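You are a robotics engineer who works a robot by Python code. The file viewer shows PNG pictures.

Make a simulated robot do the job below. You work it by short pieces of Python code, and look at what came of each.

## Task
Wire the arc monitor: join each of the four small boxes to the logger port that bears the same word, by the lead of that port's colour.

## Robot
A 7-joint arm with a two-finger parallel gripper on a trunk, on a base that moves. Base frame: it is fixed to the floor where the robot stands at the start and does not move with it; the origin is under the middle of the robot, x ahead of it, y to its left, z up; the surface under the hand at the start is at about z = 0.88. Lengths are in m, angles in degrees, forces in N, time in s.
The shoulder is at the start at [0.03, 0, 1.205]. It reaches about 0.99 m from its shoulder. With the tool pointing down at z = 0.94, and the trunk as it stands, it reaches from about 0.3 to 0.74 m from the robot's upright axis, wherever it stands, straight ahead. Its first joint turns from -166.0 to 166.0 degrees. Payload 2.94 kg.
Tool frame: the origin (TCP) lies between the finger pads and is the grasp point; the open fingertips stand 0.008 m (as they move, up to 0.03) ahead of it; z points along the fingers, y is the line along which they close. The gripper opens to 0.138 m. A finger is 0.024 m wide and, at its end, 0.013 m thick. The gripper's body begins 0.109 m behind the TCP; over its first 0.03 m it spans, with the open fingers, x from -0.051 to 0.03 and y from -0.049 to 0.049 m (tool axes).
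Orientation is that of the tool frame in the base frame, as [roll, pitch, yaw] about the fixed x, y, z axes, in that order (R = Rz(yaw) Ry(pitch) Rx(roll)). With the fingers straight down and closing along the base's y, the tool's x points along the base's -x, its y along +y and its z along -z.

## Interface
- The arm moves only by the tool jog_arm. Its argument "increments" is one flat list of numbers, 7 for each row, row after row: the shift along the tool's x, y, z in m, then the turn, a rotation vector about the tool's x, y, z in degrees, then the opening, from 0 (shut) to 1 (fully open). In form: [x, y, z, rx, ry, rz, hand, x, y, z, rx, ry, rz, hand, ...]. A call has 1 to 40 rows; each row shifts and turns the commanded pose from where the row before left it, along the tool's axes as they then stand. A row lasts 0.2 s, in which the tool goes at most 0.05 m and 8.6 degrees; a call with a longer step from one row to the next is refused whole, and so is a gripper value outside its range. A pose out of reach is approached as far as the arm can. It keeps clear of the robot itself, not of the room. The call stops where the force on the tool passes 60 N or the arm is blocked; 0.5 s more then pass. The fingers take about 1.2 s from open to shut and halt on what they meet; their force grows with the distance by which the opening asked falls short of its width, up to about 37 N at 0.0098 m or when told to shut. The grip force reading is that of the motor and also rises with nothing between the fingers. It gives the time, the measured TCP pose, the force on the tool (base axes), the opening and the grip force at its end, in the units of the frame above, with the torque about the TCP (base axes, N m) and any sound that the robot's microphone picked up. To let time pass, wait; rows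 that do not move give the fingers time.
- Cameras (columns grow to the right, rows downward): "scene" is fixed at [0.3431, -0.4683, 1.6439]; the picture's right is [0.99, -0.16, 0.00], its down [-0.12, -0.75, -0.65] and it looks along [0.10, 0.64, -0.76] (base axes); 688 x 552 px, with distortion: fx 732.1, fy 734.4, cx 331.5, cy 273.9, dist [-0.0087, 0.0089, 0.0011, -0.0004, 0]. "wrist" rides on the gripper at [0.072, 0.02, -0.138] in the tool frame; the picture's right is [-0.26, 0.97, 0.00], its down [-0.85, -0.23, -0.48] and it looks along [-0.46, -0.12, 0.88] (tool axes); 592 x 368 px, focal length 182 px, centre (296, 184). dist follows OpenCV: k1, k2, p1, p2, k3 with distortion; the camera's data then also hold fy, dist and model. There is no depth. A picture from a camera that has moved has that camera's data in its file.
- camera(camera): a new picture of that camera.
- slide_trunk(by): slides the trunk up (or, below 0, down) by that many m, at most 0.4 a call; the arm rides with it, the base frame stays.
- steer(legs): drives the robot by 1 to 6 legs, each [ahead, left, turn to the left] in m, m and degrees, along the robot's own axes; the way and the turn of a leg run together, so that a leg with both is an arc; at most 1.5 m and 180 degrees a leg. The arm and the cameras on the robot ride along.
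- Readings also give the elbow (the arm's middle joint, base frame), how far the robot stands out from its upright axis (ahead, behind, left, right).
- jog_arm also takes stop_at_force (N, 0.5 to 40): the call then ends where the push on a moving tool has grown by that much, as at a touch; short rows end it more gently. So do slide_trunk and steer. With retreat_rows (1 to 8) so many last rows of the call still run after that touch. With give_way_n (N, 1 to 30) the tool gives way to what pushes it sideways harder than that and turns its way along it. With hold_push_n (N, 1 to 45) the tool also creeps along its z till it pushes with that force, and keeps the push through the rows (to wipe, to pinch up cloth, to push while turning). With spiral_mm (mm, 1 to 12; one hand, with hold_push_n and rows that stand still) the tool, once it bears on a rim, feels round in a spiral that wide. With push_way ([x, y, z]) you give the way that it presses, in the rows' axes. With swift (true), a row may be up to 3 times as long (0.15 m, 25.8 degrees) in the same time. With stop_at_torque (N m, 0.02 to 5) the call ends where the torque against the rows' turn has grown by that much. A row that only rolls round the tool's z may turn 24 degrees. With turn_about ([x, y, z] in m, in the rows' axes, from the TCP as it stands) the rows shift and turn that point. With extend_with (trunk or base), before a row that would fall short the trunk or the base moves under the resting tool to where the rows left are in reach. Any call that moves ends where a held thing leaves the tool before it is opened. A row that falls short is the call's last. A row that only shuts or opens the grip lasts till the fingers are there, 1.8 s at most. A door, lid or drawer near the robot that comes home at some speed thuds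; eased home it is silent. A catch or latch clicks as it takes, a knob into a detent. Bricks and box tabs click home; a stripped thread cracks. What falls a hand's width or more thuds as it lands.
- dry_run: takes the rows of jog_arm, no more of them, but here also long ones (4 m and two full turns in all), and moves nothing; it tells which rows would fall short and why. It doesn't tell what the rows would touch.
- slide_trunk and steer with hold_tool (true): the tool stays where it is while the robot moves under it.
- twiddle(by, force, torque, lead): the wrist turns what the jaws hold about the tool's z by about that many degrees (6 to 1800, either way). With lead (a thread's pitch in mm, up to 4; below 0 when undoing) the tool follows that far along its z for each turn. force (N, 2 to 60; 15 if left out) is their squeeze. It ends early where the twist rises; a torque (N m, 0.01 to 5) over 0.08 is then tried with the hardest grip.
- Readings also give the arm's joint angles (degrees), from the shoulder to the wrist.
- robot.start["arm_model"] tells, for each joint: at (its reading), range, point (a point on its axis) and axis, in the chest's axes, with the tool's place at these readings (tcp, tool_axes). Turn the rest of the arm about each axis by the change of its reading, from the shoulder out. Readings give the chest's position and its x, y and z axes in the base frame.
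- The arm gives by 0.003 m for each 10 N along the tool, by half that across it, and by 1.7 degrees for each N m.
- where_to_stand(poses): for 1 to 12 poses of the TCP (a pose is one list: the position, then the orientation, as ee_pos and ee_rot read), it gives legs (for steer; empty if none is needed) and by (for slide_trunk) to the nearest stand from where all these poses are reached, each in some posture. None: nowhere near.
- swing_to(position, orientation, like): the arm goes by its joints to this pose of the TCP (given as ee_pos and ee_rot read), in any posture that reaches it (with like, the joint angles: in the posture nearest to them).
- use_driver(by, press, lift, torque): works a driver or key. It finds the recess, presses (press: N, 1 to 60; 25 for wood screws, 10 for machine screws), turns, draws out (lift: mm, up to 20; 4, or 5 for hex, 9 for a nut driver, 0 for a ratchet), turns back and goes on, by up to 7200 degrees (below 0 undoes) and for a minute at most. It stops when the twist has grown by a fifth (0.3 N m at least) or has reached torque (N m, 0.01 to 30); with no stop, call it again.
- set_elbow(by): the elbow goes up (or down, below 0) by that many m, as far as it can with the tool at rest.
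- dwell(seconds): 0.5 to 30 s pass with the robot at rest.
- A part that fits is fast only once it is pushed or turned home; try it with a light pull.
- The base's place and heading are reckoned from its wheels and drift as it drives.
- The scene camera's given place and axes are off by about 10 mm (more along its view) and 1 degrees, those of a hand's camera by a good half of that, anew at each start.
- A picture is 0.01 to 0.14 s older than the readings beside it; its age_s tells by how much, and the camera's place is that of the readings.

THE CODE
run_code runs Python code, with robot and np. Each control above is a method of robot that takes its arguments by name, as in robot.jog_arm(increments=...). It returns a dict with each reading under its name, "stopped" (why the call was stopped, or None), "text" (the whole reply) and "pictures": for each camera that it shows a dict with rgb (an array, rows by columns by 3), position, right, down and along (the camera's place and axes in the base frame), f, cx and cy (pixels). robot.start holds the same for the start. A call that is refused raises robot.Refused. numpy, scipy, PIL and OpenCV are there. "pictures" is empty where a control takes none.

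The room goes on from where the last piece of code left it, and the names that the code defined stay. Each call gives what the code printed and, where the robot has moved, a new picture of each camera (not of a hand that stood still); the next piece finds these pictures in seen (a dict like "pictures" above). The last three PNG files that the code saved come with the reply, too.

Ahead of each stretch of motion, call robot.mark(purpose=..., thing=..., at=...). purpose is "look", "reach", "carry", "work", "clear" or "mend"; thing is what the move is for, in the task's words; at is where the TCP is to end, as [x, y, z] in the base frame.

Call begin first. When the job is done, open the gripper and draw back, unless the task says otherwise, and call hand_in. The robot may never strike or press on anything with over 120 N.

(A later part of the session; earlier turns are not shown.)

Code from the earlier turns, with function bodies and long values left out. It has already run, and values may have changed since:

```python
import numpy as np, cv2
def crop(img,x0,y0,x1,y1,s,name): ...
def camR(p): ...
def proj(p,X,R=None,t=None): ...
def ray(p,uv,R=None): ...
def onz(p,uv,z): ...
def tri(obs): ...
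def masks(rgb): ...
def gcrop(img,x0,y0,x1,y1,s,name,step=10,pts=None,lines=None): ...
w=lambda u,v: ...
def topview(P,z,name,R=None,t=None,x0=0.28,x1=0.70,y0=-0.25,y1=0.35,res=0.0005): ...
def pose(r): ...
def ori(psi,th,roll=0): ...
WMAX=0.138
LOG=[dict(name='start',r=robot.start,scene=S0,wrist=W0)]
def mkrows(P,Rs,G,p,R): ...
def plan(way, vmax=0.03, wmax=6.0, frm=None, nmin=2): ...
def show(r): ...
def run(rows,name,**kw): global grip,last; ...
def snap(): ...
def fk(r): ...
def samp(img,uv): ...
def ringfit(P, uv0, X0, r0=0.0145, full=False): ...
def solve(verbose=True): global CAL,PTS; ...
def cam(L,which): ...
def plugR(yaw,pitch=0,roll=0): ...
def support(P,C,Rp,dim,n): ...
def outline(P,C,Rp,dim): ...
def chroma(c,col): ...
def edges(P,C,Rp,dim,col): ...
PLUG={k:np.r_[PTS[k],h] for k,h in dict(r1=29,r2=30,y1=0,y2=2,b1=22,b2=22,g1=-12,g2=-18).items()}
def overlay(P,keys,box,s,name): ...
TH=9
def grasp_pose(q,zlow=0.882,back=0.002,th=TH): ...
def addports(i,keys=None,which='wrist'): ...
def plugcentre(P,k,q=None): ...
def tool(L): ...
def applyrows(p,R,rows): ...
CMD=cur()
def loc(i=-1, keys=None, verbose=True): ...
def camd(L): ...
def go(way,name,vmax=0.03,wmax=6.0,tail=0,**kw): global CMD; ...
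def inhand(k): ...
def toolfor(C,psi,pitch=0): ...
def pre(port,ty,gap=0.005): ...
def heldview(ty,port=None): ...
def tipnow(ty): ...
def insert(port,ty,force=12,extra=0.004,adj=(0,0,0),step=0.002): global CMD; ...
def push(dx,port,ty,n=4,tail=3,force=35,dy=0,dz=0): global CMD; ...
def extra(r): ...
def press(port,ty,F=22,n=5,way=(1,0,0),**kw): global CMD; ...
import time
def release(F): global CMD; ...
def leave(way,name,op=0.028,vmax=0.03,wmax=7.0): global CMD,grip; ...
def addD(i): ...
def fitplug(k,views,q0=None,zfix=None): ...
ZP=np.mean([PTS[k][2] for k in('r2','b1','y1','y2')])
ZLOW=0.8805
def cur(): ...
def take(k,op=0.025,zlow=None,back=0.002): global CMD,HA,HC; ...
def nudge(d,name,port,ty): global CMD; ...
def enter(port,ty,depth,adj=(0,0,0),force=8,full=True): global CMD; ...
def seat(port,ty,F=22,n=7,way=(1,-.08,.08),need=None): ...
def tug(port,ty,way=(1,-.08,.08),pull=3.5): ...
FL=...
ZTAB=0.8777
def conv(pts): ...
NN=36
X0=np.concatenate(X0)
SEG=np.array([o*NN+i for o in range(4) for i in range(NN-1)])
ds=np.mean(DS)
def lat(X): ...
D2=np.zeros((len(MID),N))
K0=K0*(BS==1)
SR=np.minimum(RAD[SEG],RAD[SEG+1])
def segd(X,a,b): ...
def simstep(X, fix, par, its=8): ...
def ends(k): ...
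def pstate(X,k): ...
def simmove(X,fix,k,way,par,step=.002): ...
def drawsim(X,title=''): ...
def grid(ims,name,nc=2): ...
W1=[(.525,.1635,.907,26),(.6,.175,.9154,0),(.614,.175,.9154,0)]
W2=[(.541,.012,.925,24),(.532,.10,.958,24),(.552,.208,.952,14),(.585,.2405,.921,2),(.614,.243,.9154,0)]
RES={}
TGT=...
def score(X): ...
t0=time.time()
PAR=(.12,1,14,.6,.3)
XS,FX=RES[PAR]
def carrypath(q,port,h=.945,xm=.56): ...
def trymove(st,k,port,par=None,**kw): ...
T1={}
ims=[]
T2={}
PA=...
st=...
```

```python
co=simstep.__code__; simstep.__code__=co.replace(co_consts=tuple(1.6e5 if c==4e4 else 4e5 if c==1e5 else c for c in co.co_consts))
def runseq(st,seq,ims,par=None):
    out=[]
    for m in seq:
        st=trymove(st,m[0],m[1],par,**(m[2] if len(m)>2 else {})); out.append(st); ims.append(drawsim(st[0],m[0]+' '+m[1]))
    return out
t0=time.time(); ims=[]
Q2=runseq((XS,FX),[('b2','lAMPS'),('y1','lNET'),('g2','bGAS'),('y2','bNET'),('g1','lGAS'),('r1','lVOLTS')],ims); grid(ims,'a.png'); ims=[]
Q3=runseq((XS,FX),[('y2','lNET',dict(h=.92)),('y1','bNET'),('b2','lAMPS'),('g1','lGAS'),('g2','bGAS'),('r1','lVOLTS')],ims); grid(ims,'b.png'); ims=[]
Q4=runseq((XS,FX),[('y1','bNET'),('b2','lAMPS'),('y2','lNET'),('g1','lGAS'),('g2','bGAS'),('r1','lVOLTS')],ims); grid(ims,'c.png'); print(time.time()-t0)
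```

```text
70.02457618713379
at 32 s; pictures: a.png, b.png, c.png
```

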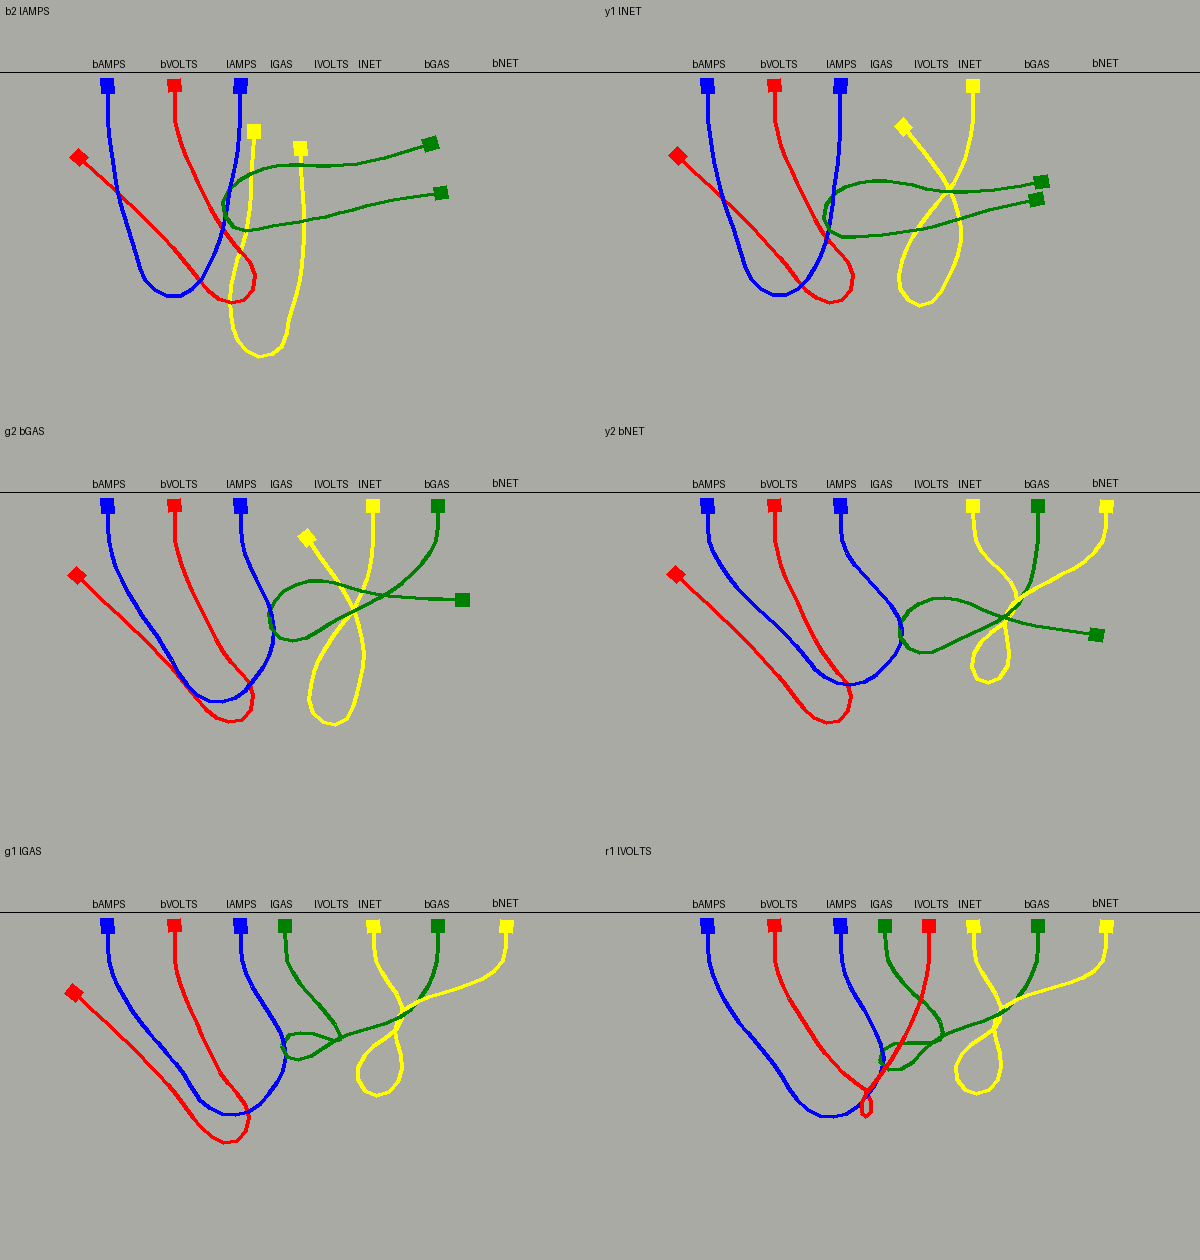

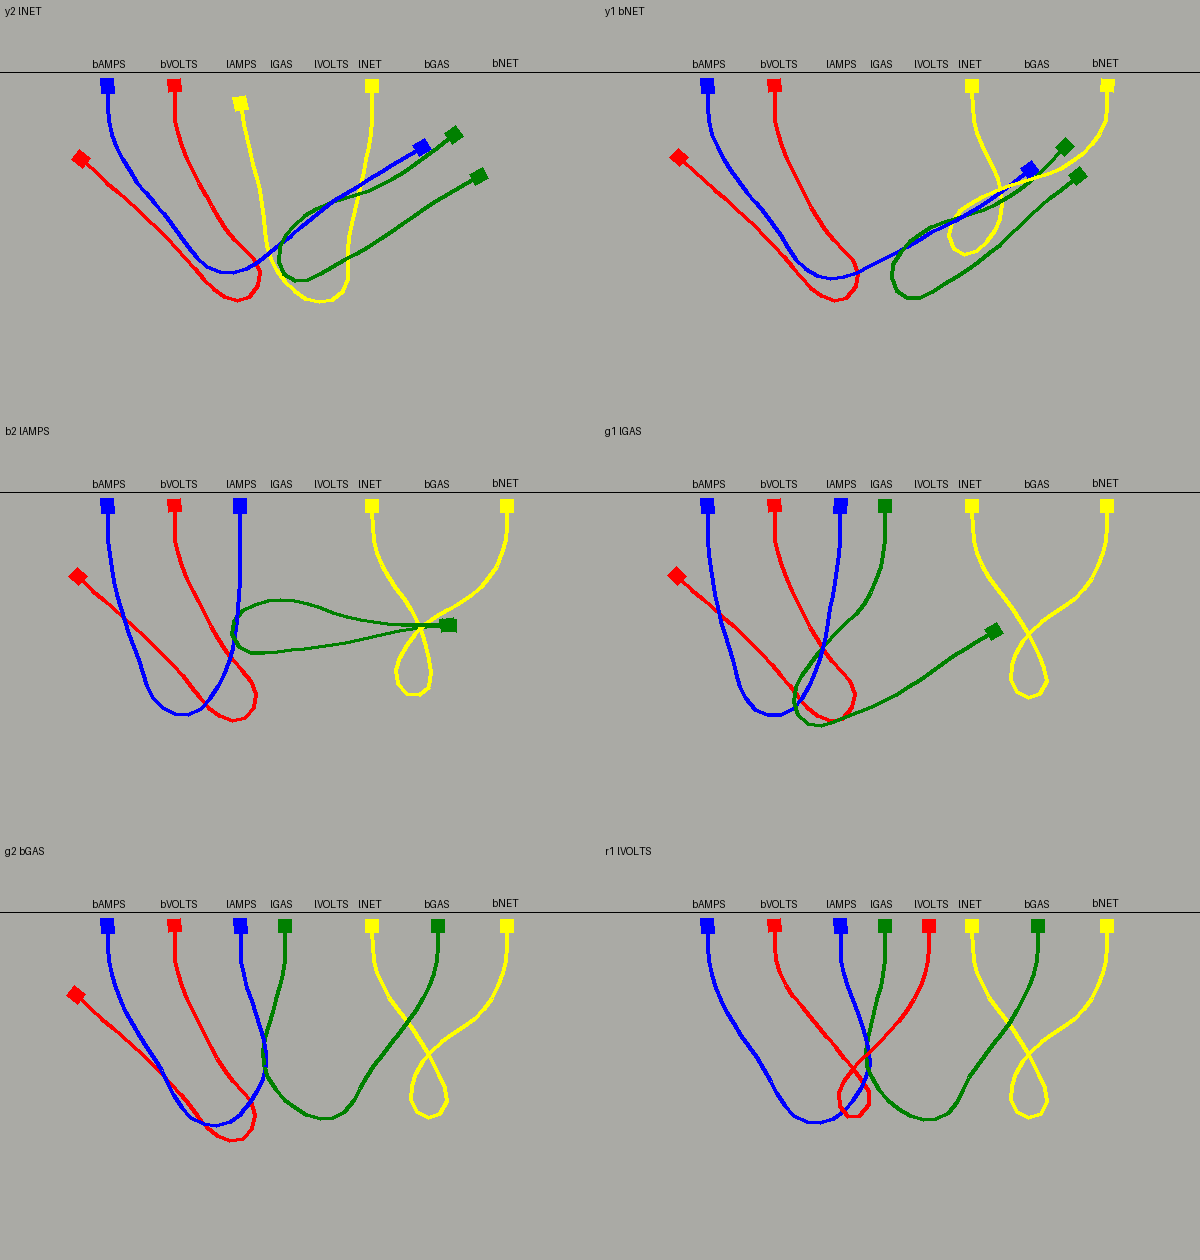

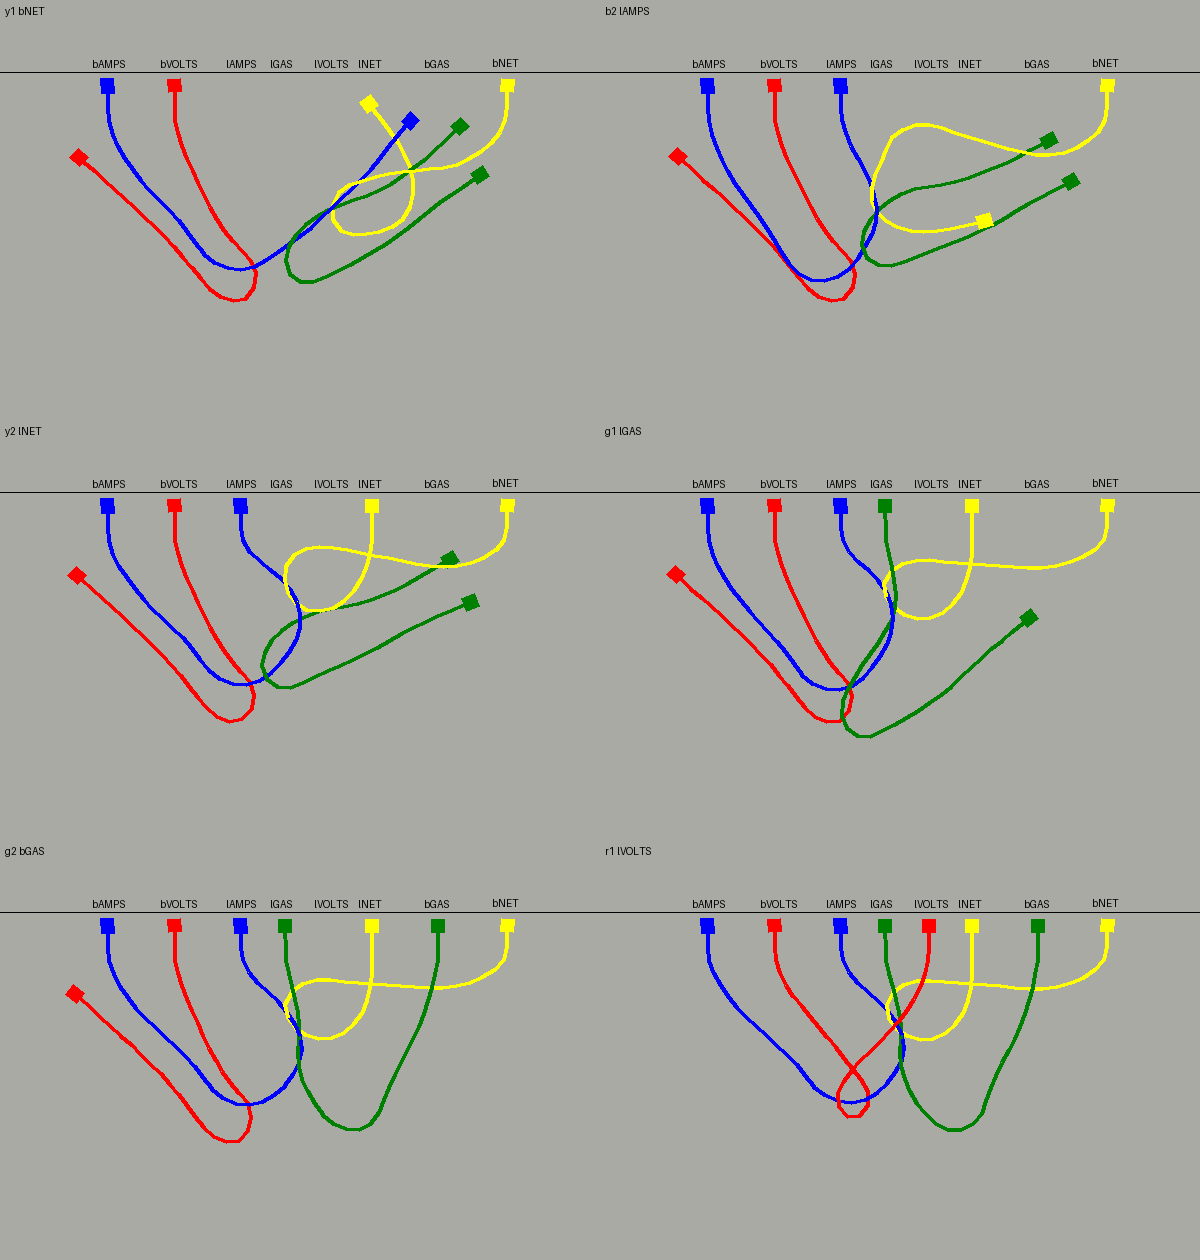

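```python
def dense(X,m=4):
    t=np.arange(m)/m; P=(X[SEG][:,None]*(1-t)[None,:,None]+X[SEG+1][:,None]*t[None,:,None]).reshape(-1,3); return P,np.repeat(SEG,m),np.repeat(SR,m)
def graspcost(X,k):
    q=pstate(X,k); h=np.array([np.cos(np.radians(q[3])),np.sin(np.radians(q[3]))]); n=np.array([-h[1],h[0]])
    P,idx,r=dense(X); a,b=ends(k); m=~((idx//NN==a//NN)&(np.abs(idx-a)<6)); P,r=P[m],r[m]
    u=(P[:,:2]-q[:2])@h+np.maximum(P[:,2]-.005,0)*.16; v=(P[:,:2]-q[:2])@n; z=P[:,2]
    wid=np.where(z>.022,.033,.024); pen=np.minimum(np.minimum(u+.015+r,.011+r-u),wid+r-np.abs(v)); ins=pen>0; c=0; why=[]
    if (ins&(r>.0025)).any(): e=3+pen[ins&(r>.0025)].max()*700; c+=e; why.append('rigid%.0f'%e)
    cb=ins&(r<=.0025)
    for sg in(1,-1):
        mm=cb&(v*sg>=0)
        if mm.any():
            j=np.argmin(np.where(mm,np.abs(v),1)); e=min((wid[j]+.002-abs(v[j]))*100,3.5)*(1.4 if P[j,0]>.56 else 1)*min(1,.3+pen[mm].max()/.006); c+=e; why.append('cab%.1f'%e)
    xf=q[0]+max(.011*abs(h[0])+.024*abs(h[1]),.005*abs(h[0])+.033*abs(h[1]))
    if xf>.625: e=2+(xf-.625)*400; c+=e; why.append('face%.0f'%e)
    if q[2]>.0095: c+=1.5; why.append('up')
    if abs(q[3])>95: c+=1+(abs(q[3])-95)/15; why.append('head')
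    return c,why
def strain(X): 
    d=np.linalg.norm(D2@X-K0[:,None]*lat(X),axis=1)/ds; return float(np.sum(d**2))
PORTS_OF={'r':['lVOLTS'],'b':['lAMPS'],'g':['lGAS','bGAS'],'y':['lNET','bNET']}
PAR=(.12,1,14,.7,.35)
X=XS.copy()
for k in('r1','b2'):
    v=TGT[k]; X,_=simmove(X,FX,k,[(v[0],v[1],ZTAB+.0069,v[2])],PAR,step=.001)
for i in range(10): X=simstep(X,FX,PAR)
XS2=X; print({k:(pstate(X,k)[[0,1,3]].round(3).tolist(),graspcost(X,k)) for k in TGT})
CACHE={():((XS2,FX),0.,[])}
def children(seq):
    done={m[0] for m in seq}; used={m[1] for m in seq}
    return [seq+((k,p),) for k in TGT if k not in done for p in PORTS_OF[k[0]] if p not in used]
def expand(seq):
    if seq in CACHE: return
    st,c,notes=CACHE[seq[:-1]]; gc,why=graspcost(st[0],seq[-1][0])
    CACHE[seq]=(trymove(st,*seq[-1]),c+gc,notes+[why])
def prio(seq):
    st,c,_=CACHE[seq]; done={m[0] for m in seq}
    return c+.5*sum(graspcost(st[0],k)[0] for k in TGT if k not in done)+strain(st[0])*.8
def beam(width=8,budget=100):
    t0=time.time(); B=[()]
    for d in range(6):
        C=[c for s in B for c in children(s) if graspcost(CACHE[s][0][0],c[-1][0])[0]<6]
        for c in C:
            if time.time()-t0>budget: print('depth',d,'cache',len(CACHE)); return None
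            expand(c)
        B=sorted(C,key=prio)[:width]
    return B
B=beam()
for s in sorted([s for s in CACHE if len(s)==1],key=prio): print(s,round(prio(s),1),round(strain(CACHE[s][0][0]),1),{k:graspcost(CACHE[s][0][0],k)[1] for k in TGT if k!=s[0][0]})
```

```text
{'r1': ([0.542, 0.26, 43.01], (np.float64(1.1486111660327407), ['cab1.1'])), 'b2': ([0.589, -0.048, -47.055], (0, [])), 'g1': ([0.566, -0.102, -58.748], (0, [])), 'g2': ([0.525, -0.131, -64.347], (0, [])), 'y1': ([0.569, 0.097, -2.862], (0, [])), 'y2': ([0.551, 0.049, 2.248], (0, []))}
depth 1 cache 27
(('g1', 'bGAS'),) 1.0 0.7 {'r1': ['cab1.0'], 'b2': [], 'g2': [], 'y1': [], 'y2': []}
(('y2', 'lNET'),) 1.3 0.8 {'r1': ['cab1.0'], 'b2': ['cab0.3'], 'g1': [], 'g2': [], 'y1': []}
(('y1', 'bNET'),) 2.5 1.4 {'r1': ['cab0.6'], 'b2': [], 'g1': ['cab0.7'], 'g2': ['cab1.6'], 'y2': []}
(('g2', 'lGAS'),) 3.0 0.4 {'r1': ['cab1.4'], 'b2': [], 'g1': [], 'y1': ['cab0.4'], 'y2': ['cab2.3', 'cab1.3']}
(('r1', 'lVOLTS'),) 3.1 0.7 {'b2': [], 'g1': [], 'g2': [], 'y1': [], 'y2': ['cab2.8']}
(('b2', 'lAMPS'),) 4.2 0.2 {'r1': ['cab1.9'], 'g1': [], 'g2': [], 'y1': ['cab3.0'], 'y2': ['cab1.9', 'cab1.2']}
(('g2', 'bGAS'),) 6.8 0.7 {'r1': ['cab1.0'], 'b2': [], 'g1': ['rigid7', 'cab4.3'], 'y1': [], 'y2': []}
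(('y1', 'lNET'),) 9.1 0.8 {'r1': ['cab0.9'], 'b2': ['rigid13', 'cab3.1'], 'g1': [], 'g2': [], 'y2': []}
(('g1', 'lGAS'),) 9.8 0.3 {'r1': ['cab2.0'], 'b2': [], 'g2': [], 'y1': ['cab0.9'], 'y2': ['rigid11', 'cab2.5', 'cab2.4']}
(('y2', 'bNET'),) 21.6 1.0 {'r1': ['cab0.9'], 'b2': ['cab2.0', 'cab1.8'], 'g1': ['rigid15', 'cab0.8'], 'g2': ['rigid15', 'cab0.3'], 'y1': ['face5']}
at 32 s; pictures: none, as the robot has not moved
```

```python
B=beam(budget=170)
```

```text
depth 2 cache 74
at 32 s; pictures: none, as the robot has not moved
```

```python
B=beam(budget=170)
```

```text
depth 3 cache 112
at 32 s; pictures: none, as the robot has not moved
```

```python
B=beam(budget=170)
if B:
    for s in B: print(' '.join(a+'>'+b for a,b in s),round(CACHE[s][1],1),round(strain(CACHE[s][0][0]),1),CACHE[s][2])
```

```text
depth 4 cache 144
at 32 s; pictures: none, as the robot has not moved
```

```python
B=beam(budget=200)
if B:
    for s in B: print(' '.join(a+'>'+b for a,b in s),round(CACHE[s][1],1),round(strain(CACHE[s][0][0]),1),CACHE[s][2])
    for j,nm in enumerate(('a.png','b.png')):
        s=B[j*2]; grid([drawsim(CACHE[s[:i+1]][0][0],' '.join(s[i])) for i in range(6)],nm)
for d in(2,3):
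    for s in sorted([s for s in CACHE if len(s)==d],key=prio)[:10]: print(' '.join(a+'>'+b for a,b in s),round(prio(s),1),{k:graspcost(CACHE[s][0][0],k)[1] for k in TGT if k not in[m[0] for m in s]})
```

```text
y1>lNET g1>lGAS y2>bNET b2>lAMPS g2>bGAS r1>lVOLTS 0.7 2.8 [[], [], [], [], [], ['cab0.7']]
y1>lNET g1>lGAS y2>bNET b2>lAMPS r1>lVOLTS g2>bGAS 1.7 2.8 [[], [], [], [], ['cab1.7'], []]
b2>lAMPS g1>bGAS y1>lNET y2>bNET r1>lVOLTS g2>lGAS 3.5 3.2 [[], [], ['cab3.2'], [], ['cab0.4'], []]
b2>lAMPS g1>bGAS y1>lNET y2>bNET g2>lGAS r1>lVOLTS 3.7 3.2 [[], [], ['cab3.2'], [], [], ['cab0.5']]
b2>lAMPS g1>bGAS y2>lNET y1>bNET r1>lVOLTS g2>lGAS 4.1 2.6 [[], [], [], ['cab3.5'], ['cab0.6'], ['cab0.0']]
b2>lAMPS g1>bGAS y2>lNET y1>bNET g2>lGAS r1>lVOLTS 4.2 2.6 [[], [], [], ['cab3.5'], ['cab0.2'], ['cab0.6']]
b2>lAMPS g2>lGAS y1>lNET g1>bGAS y2>bNET r1>lVOLTS 3.8 4.2 [[], [], ['cab3.0', 'cab0.6'], [], [], ['cab0.3']]
y2>lNET g1>bGAS g2>lGAS r1>lVOLTS y1>bNET b2>lAMPS 6.1 5.3 [[], [], [], ['cab0.9'], [], ['cab0.6', 'cab3.1', 'up']]
y2>lNET r1>lVOLTS 2.2 {'b2': ['cab0.9'], 'g1': [], 'g2': [], 'y1': []}
y2>lNET g2>lGAS 2.4 {'r1': ['cab1.5'], 'b2': ['cab0.6', 'cab1.7'], 'g1': [], 'y1': []}
y2>lNET g1>bGAS 2.5 {'r1': ['cab1.0'], 'b2': ['cab2.7'], 'g2': [], 'y1': []}
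b2>lAMPS g1>bGAS 2.7 {'r1': ['cab1.1'], 'g2': [], 'y1': ['cab3.2'], 'y2': []}
g1>bGAS r1>lVOLTS 3.2 {'b2': [], 'g2': [], 'y1': [], 'y2': ['cab2.9']}
r1>lVOLTS g1>bGAS 3.3 {'b2': [], 'g2': [], 'y1': [], 'y2': ['cab2.8']}
y1>lNET g1>lGAS 3.5 {'r1': ['cab1.5'], 'b2': ['cab2.3', 'cab2.1'], 'g2': [], 'y2': []}
b2>lAMPS g2>lGAS 3.8 {'r1': ['cab1.6'], 'g1': [], 'y1': ['cab3.0', 'cab0.6'], 'y2': ['cab1.9']}
b2>lAMPS g1>lGAS 3.8 {'r1': ['cab1.6'], 'g2': [], 'y1': ['cab3.0', 'cab1.0'], 'y2': ['cab1.5']}
g2>lGAS b2>lAMPS 3.9 {'r1': ['cab1.7'], 'g1': [], 'y1': ['cab3.0', 'cab0.5'], 'y2': ['cab2.0']}
y1>lNET g1>lGAS y2>bNET 2.3 {'r1': ['cab1.5'], 'b2': [], 'g2': []}
y2>lNET g1>bGAS g2>lGAS 2.9 {'r1': ['cab0.9'], 'b2': ['cab3.2'], 'y1': []}
b2>lAMPS g1>bGAS y2>lNET 3.0 {'r1': ['cab1.0'], 'g2': [], 'y1': ['cab3.5']}
y2>lNET g1>bGAS r1>lVOLTS 3.6 {'b2': ['cab3.3'], 'g2': [], 'y1': []}
y2>lNET g2>lGAS g1>bGAS 3.6 {'r1': ['cab0.8'], 'b2': ['cab3.2', 'up'], 'y1': []}
b2>lAMPS g1>bGAS y1>lNET 4.4 {'r1': ['cab0.7'], 'g2': [], 'y2': []}
b2>lAMPS g2>lGAS y1>lNET 4.9 {'r1': ['cab1.0'], 'g1': [], 'y2': ['cab0.5']}
b2>lAMPS g1>bGAS r1>lVOLTS 5.0 {'g2': [], 'y1': ['cab3.2'], 'y2': ['cab2.8']}
y1>lNET g1>lGAS g2>bGAS 5.2 {'r1': ['cab0.9'], 'b2': ['cab1.9', 'up'], 'y2': ['rigid4', 'cab0.2']}
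y2>lNET g1>bGAS y1>bNET 5.2 {'r1': ['cab0.7'], 'b2': ['cab3.1', 'cab3.0'], 'g2': ['cab1.3']}
at 32 s; pictures: a.png, b.png
```

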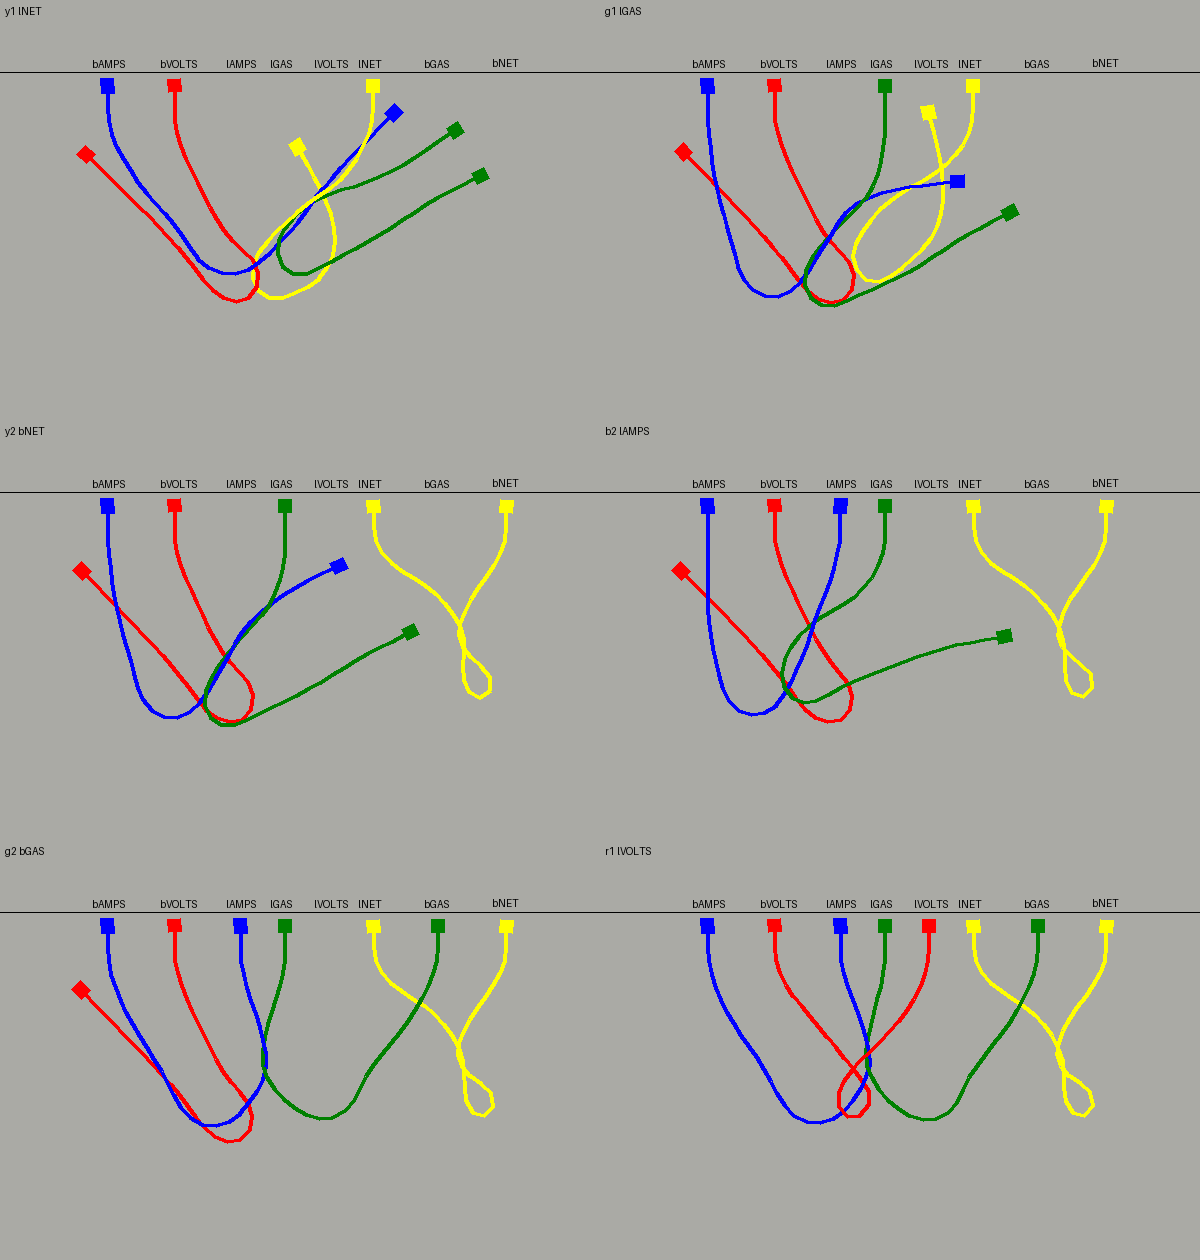

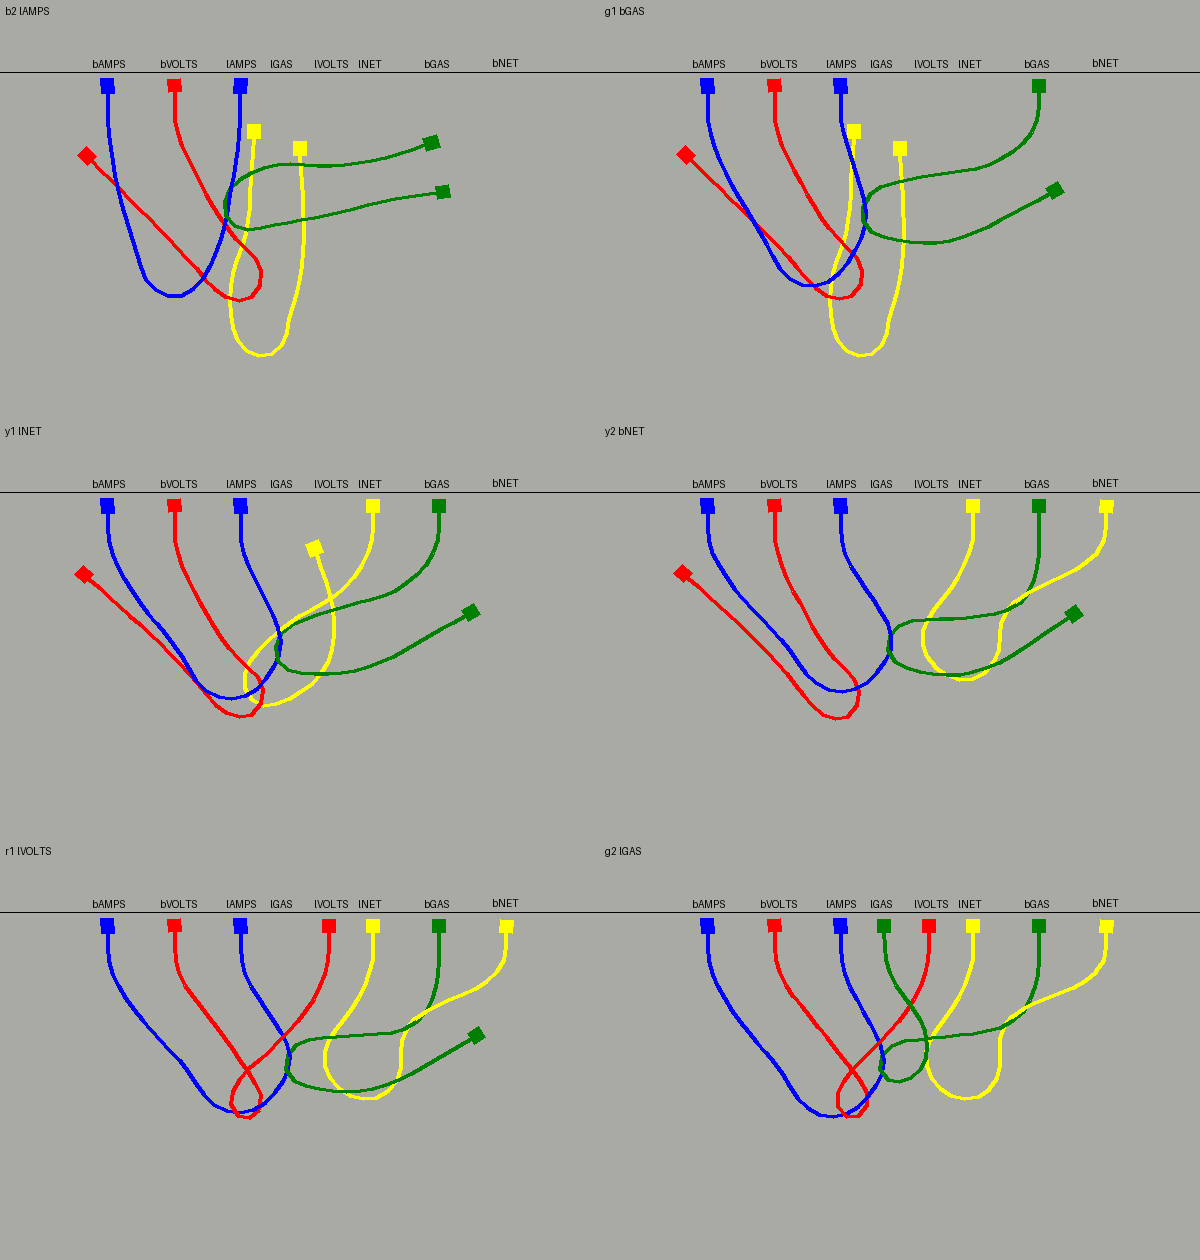

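```python
for par,nm in(((.12,1,14,.7,.35),'a.png'),((.105,1,10,.6,.5),'b.png')):
    ims=[]; seq=[('g1','bGAS'),('b2','lAMPS'),('y1','lNET'),('y2','bNET'),('g2','lGAS'),('r1','lVOLTS')]
    out=runseq((XS2,FX),seq,ims,par); grid(ims,nm)
    print(par,[graspcost(s[0],m[0])[1] for s,m in zip([(XS2,FX)]+out,seq)],[round(strain(s[0]),1) for s in out])
    if nm=='a.png': R5=out
ims=[]; seq=[('y2','lNET'),('y1','bNET'),('g2','lGAS'),('r1','lVOLTS')]; out=runseq(R5[1],seq,ims); grid(ims,'c.png')
print([graspcost(s[0],m[0])[1] for s,m in zip([R5[1]]+out,seq)],[round(strain(s[0]),1) for s in out],pstate(out[0][0],'y1'))
```

```text
(0.12, 1, 14, 0.7, 0.35) [[], [], ['cab3.2', 'cab1.8'], [], ['cab0.5'], ['cab1.5']] [0.7, 0.7, 0.5, 2.0, 4.2, 6.2]
(0.105, 1, 10, 0.6, 0.5) [[], ['face2'], ['cab3.4'], [], [], ['cab0.6']] [0.7, 0.8, 1.3, 3.4, 4.3, 4.4]
[['cab3.5', 'cab3.2'], ['cab4.8'], [], ['cab0.8']] [0.9, 1.7, 2.3, 2.6] [ 0.58126609  0.10276973  0.00696562 -4.37693966]
at 32 s; pictures: a.png, b.png, c.png
```

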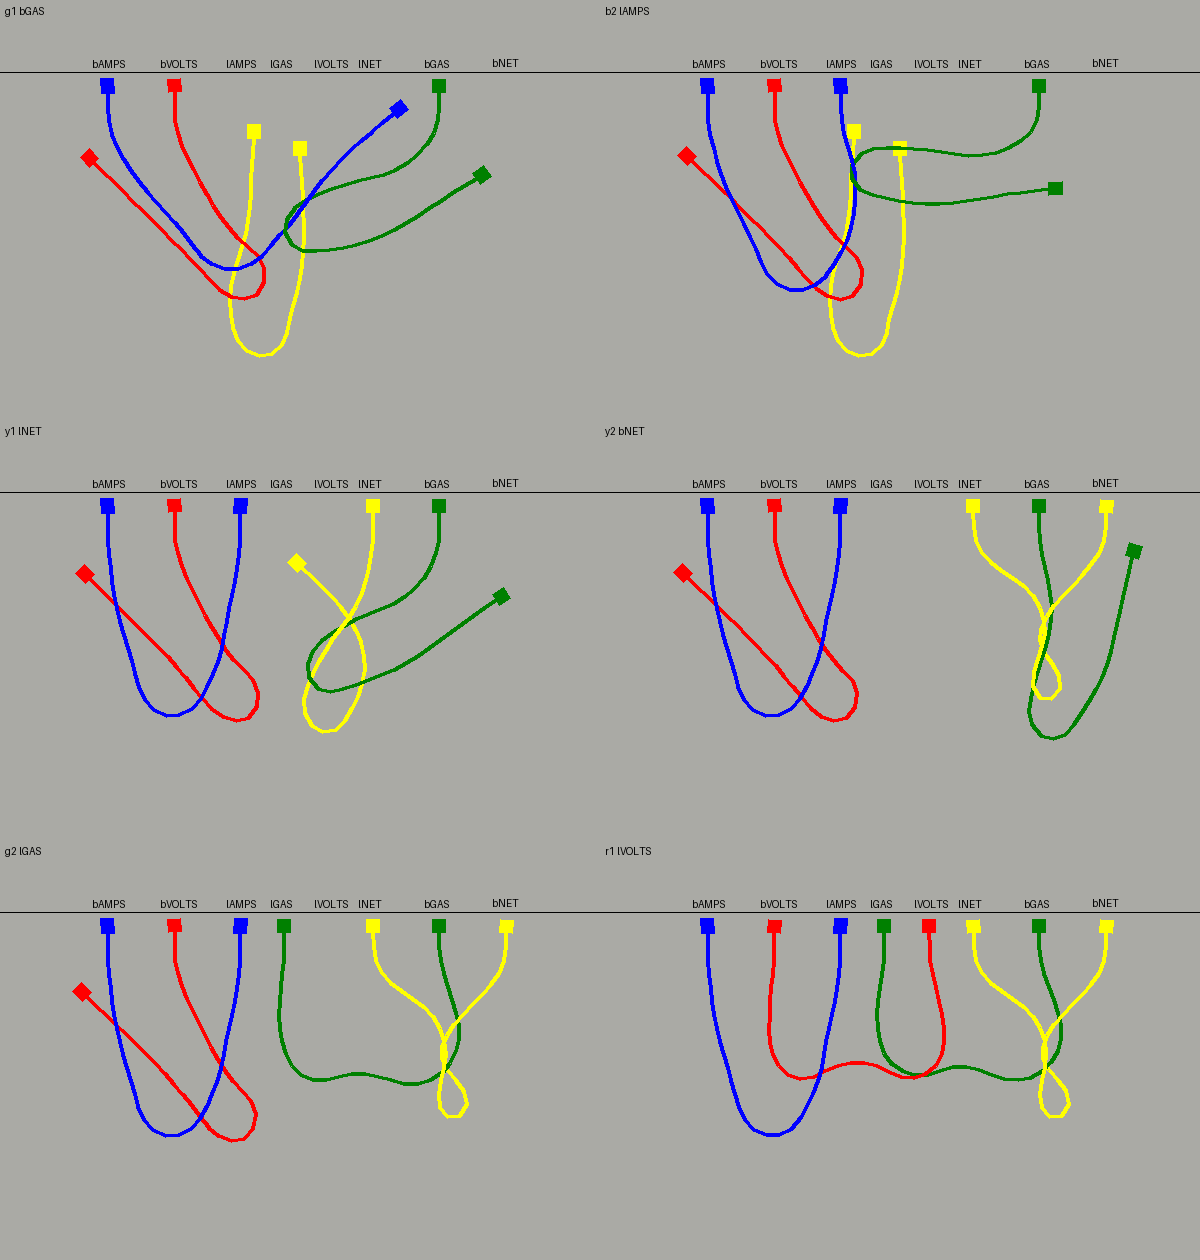

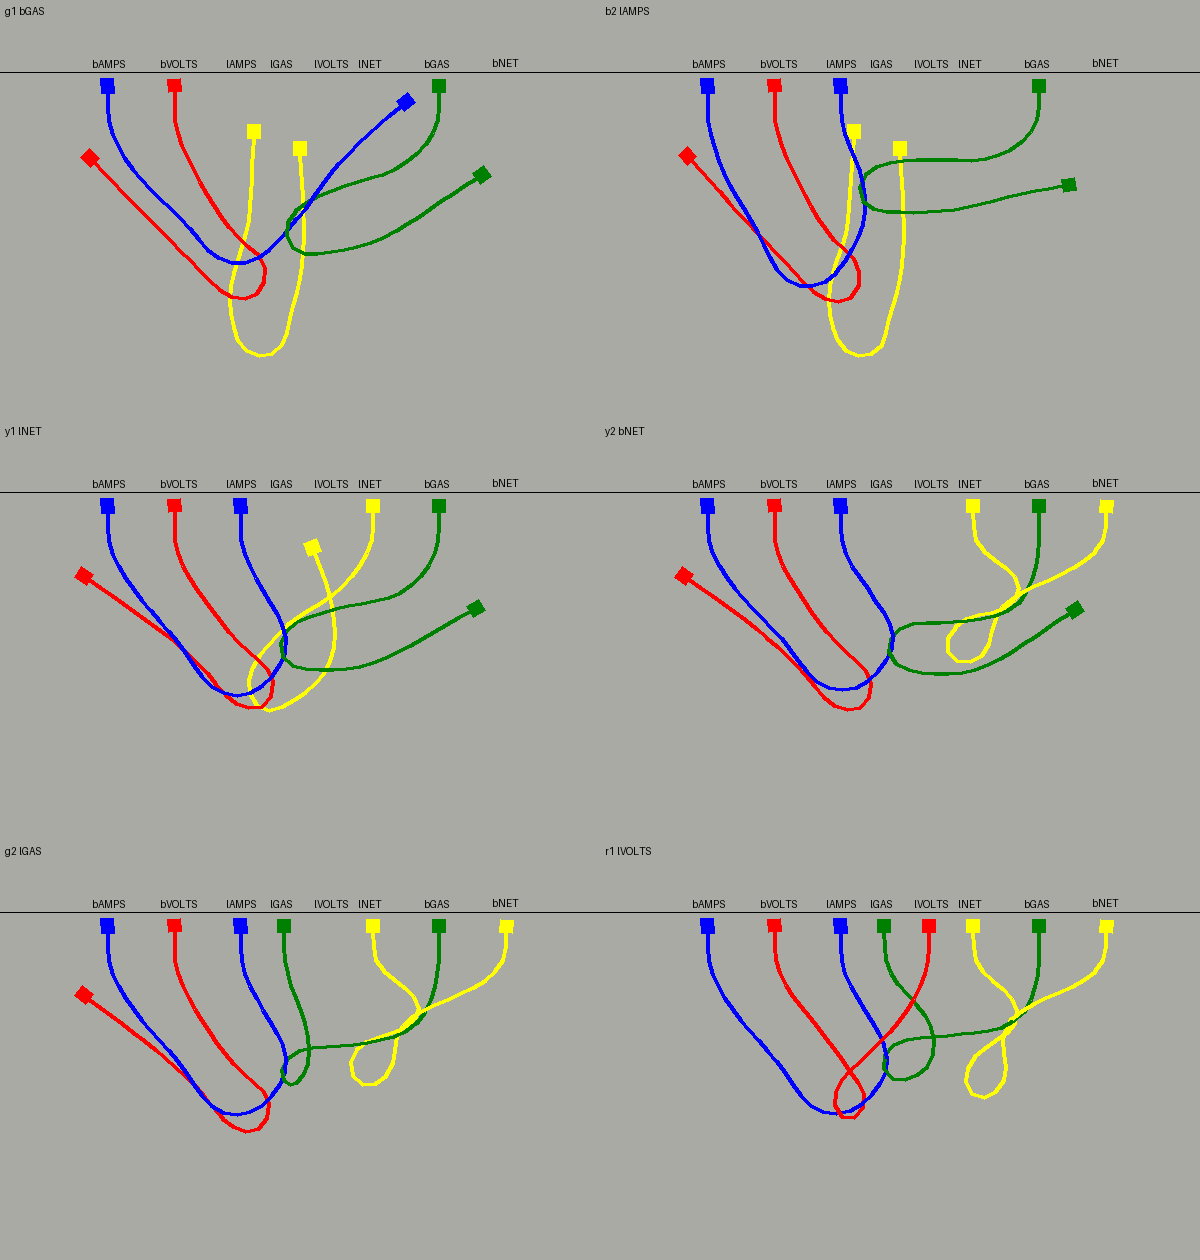

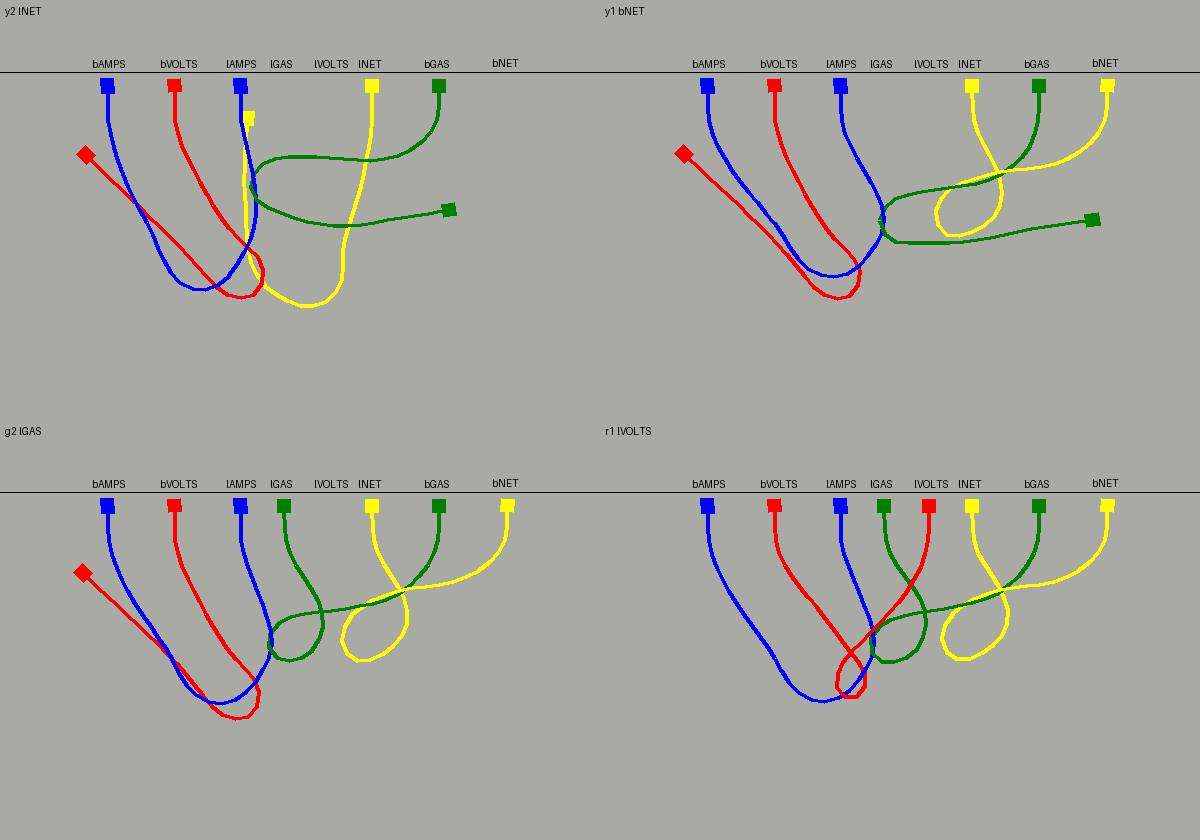

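```python
ims=[]; VB={}
for par in((.12,1,14,.7,.35),(.105,1,10,.6,.5)):
    for kw in(dict(h=.918,xm=.575),dict(h=.918,xm=.53),dict(h=.945,xm=.52),dict(h=.97,xm=.56)):
        st=trymove((XS2,FX),'b2','lAMPS',par,**kw); VB[par,str(kw)]=st; ims.append(drawsim(st[0],str(par)+str(kw)))
        print(kw,{k:graspcost(st[0],k)[1] for k in('r1','y1','y2','g1','g2')})
grid(ims,'a.png')
```

```text
{'h': 0.918, 'xm': 0.575} {'r1': ['cab1.9'], 'y1': ['cab3.1'], 'y2': ['cab2.4', 'cab2.1'], 'g1': [], 'g2': []}
{'h': 0.918, 'xm': 0.53} {'r1': ['cab1.9'], 'y1': ['cab3.5', 'cab3.2'], 'y2': ['cab2.3', 'cab2.4'], 'g1': [], 'g2': []}
{'h': 0.945, 'xm': 0.52} {'r1': ['cab1.9'], 'y1': ['cab3.0'], 'y2': [], 'g1': [], 'g2': []}
{'h': 0.97, 'xm': 0.56} {'r1': ['cab1.3'], 'y1': ['cab3.0'], 'y2': [], 'g1': [], 'g2': []}
{'h': 0.918, 'xm': 0.575} {'r1': ['cab1.6'], 'y1': ['cab2.3'], 'y2': [], 'g1': [], 'g2': []}
{'h': 0.918, 'xm': 0.53} {'r1': ['cab2.0'], 'y1': ['cab3.0'], 'y2': ['cab2.3', 'cab2.1'], 'g1': [], 'g2': []}
{'h': 0.945, 'xm': 0.52} {'r1': ['cab1.7'], 'y1': ['cab3.0'], 'y2': [], 'g1': [], 'g2': []}
{'h': 0.97, 'xm': 0.56} {'r1': ['cab1.4'], 'y1': ['cab2.5'], 'y2': [], 'g1': [], 'g2': []}
at 32 s; pictures: a.png
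```

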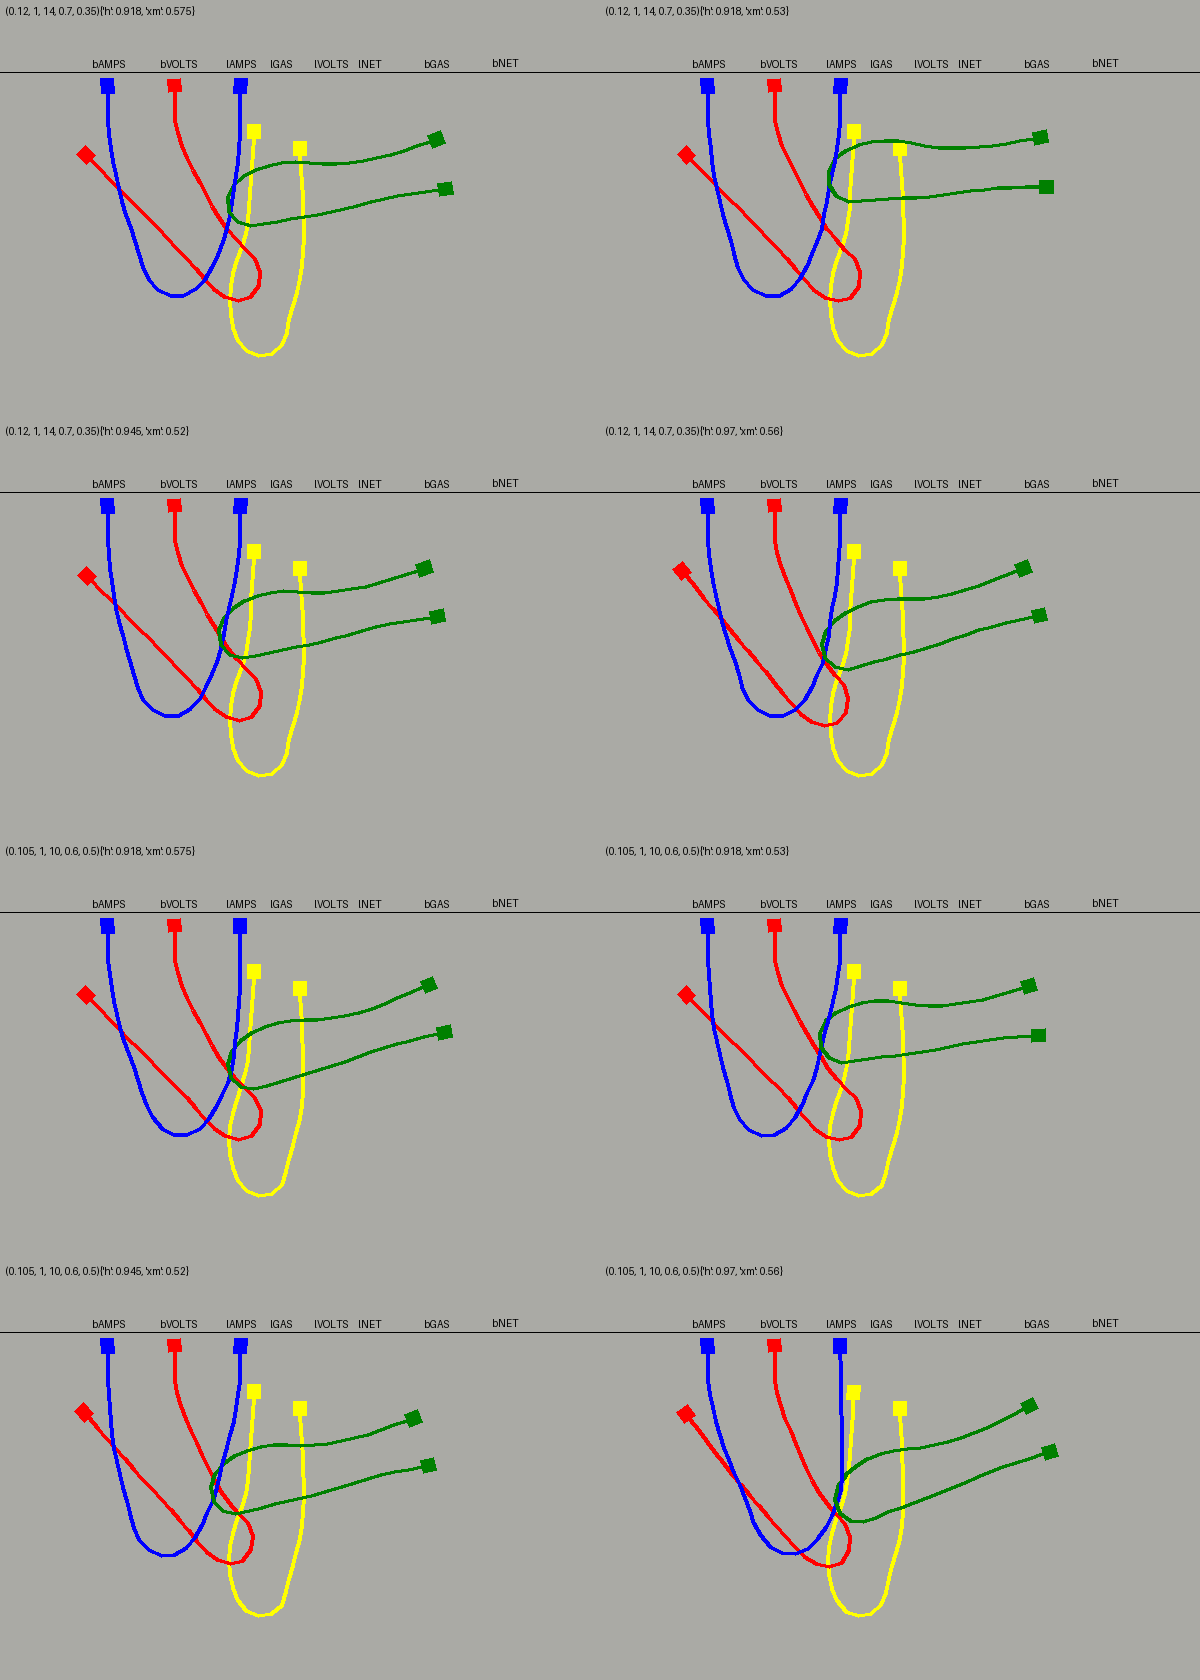

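```python
release(FL)
PLUG['b2'][2]=ZP
gp,gR=grasp_pose(PLUG['b2'],zlow=ZLOW); g=0.026/WMAX
p,R=CMD
way=[(p+[-.018,-.012,.04],ori(-2,TH),g),(gp+[-.003,.05,.06],ori(-34,TH),g),(gp+[0,0,.018],gR,g)]
print(robot.dry_run(increments=plan(way,frm=CMD))['text'])
robot.mark(purpose='reach',thing='blue lead, second plug',at=gp.tolist())
r=leave(way,'pre_b2',op=0.026)
L=LOG[-1]; q=fitplug('b2',[camd(L)])
overlay(camd(L),['b2'],(240,120,360,250),8,'a.png')
```

```text
every row is in reach
{'t': 36.8, 'stopped': None, 'ee_pos': [0.5823, -0.0431, 0.9301], 'ee_rot': [180.0, 9.0, 139.6], 'contact_force': [0.5, 0.4, -0.3], 'torque': [0.01, 0.02, 0.04], 'gripper_width': 0.0259, 'finger_force': 0.1, 'joint angles': [4.5, 42.8, 3.7, 97.2, -14.5, 33.8, 50.3], 'chest position': [-0.0001, 0.0006, 1.2034]}
loc ['lAMPS', 'lGAS', 'lVOLTS', 'bGAS'] [ 0.01 -0.02 -0.01] [0.5 0.5 0.6] res [-0.1  0.1  0.5 -0.1  0.  -0.1 -0.1  0.3]
[]
rows 17 at [ 0.5833 -0.0421  0.9307] err mm [-0.7  1.9  0.6] deg [0.1  0.01 0.09]
b2 [  0.5891  -0.0489   0.8847 -38.6635] rms 0.12 [52]
at 37 s; pictures: scene, wrist, a.png
```

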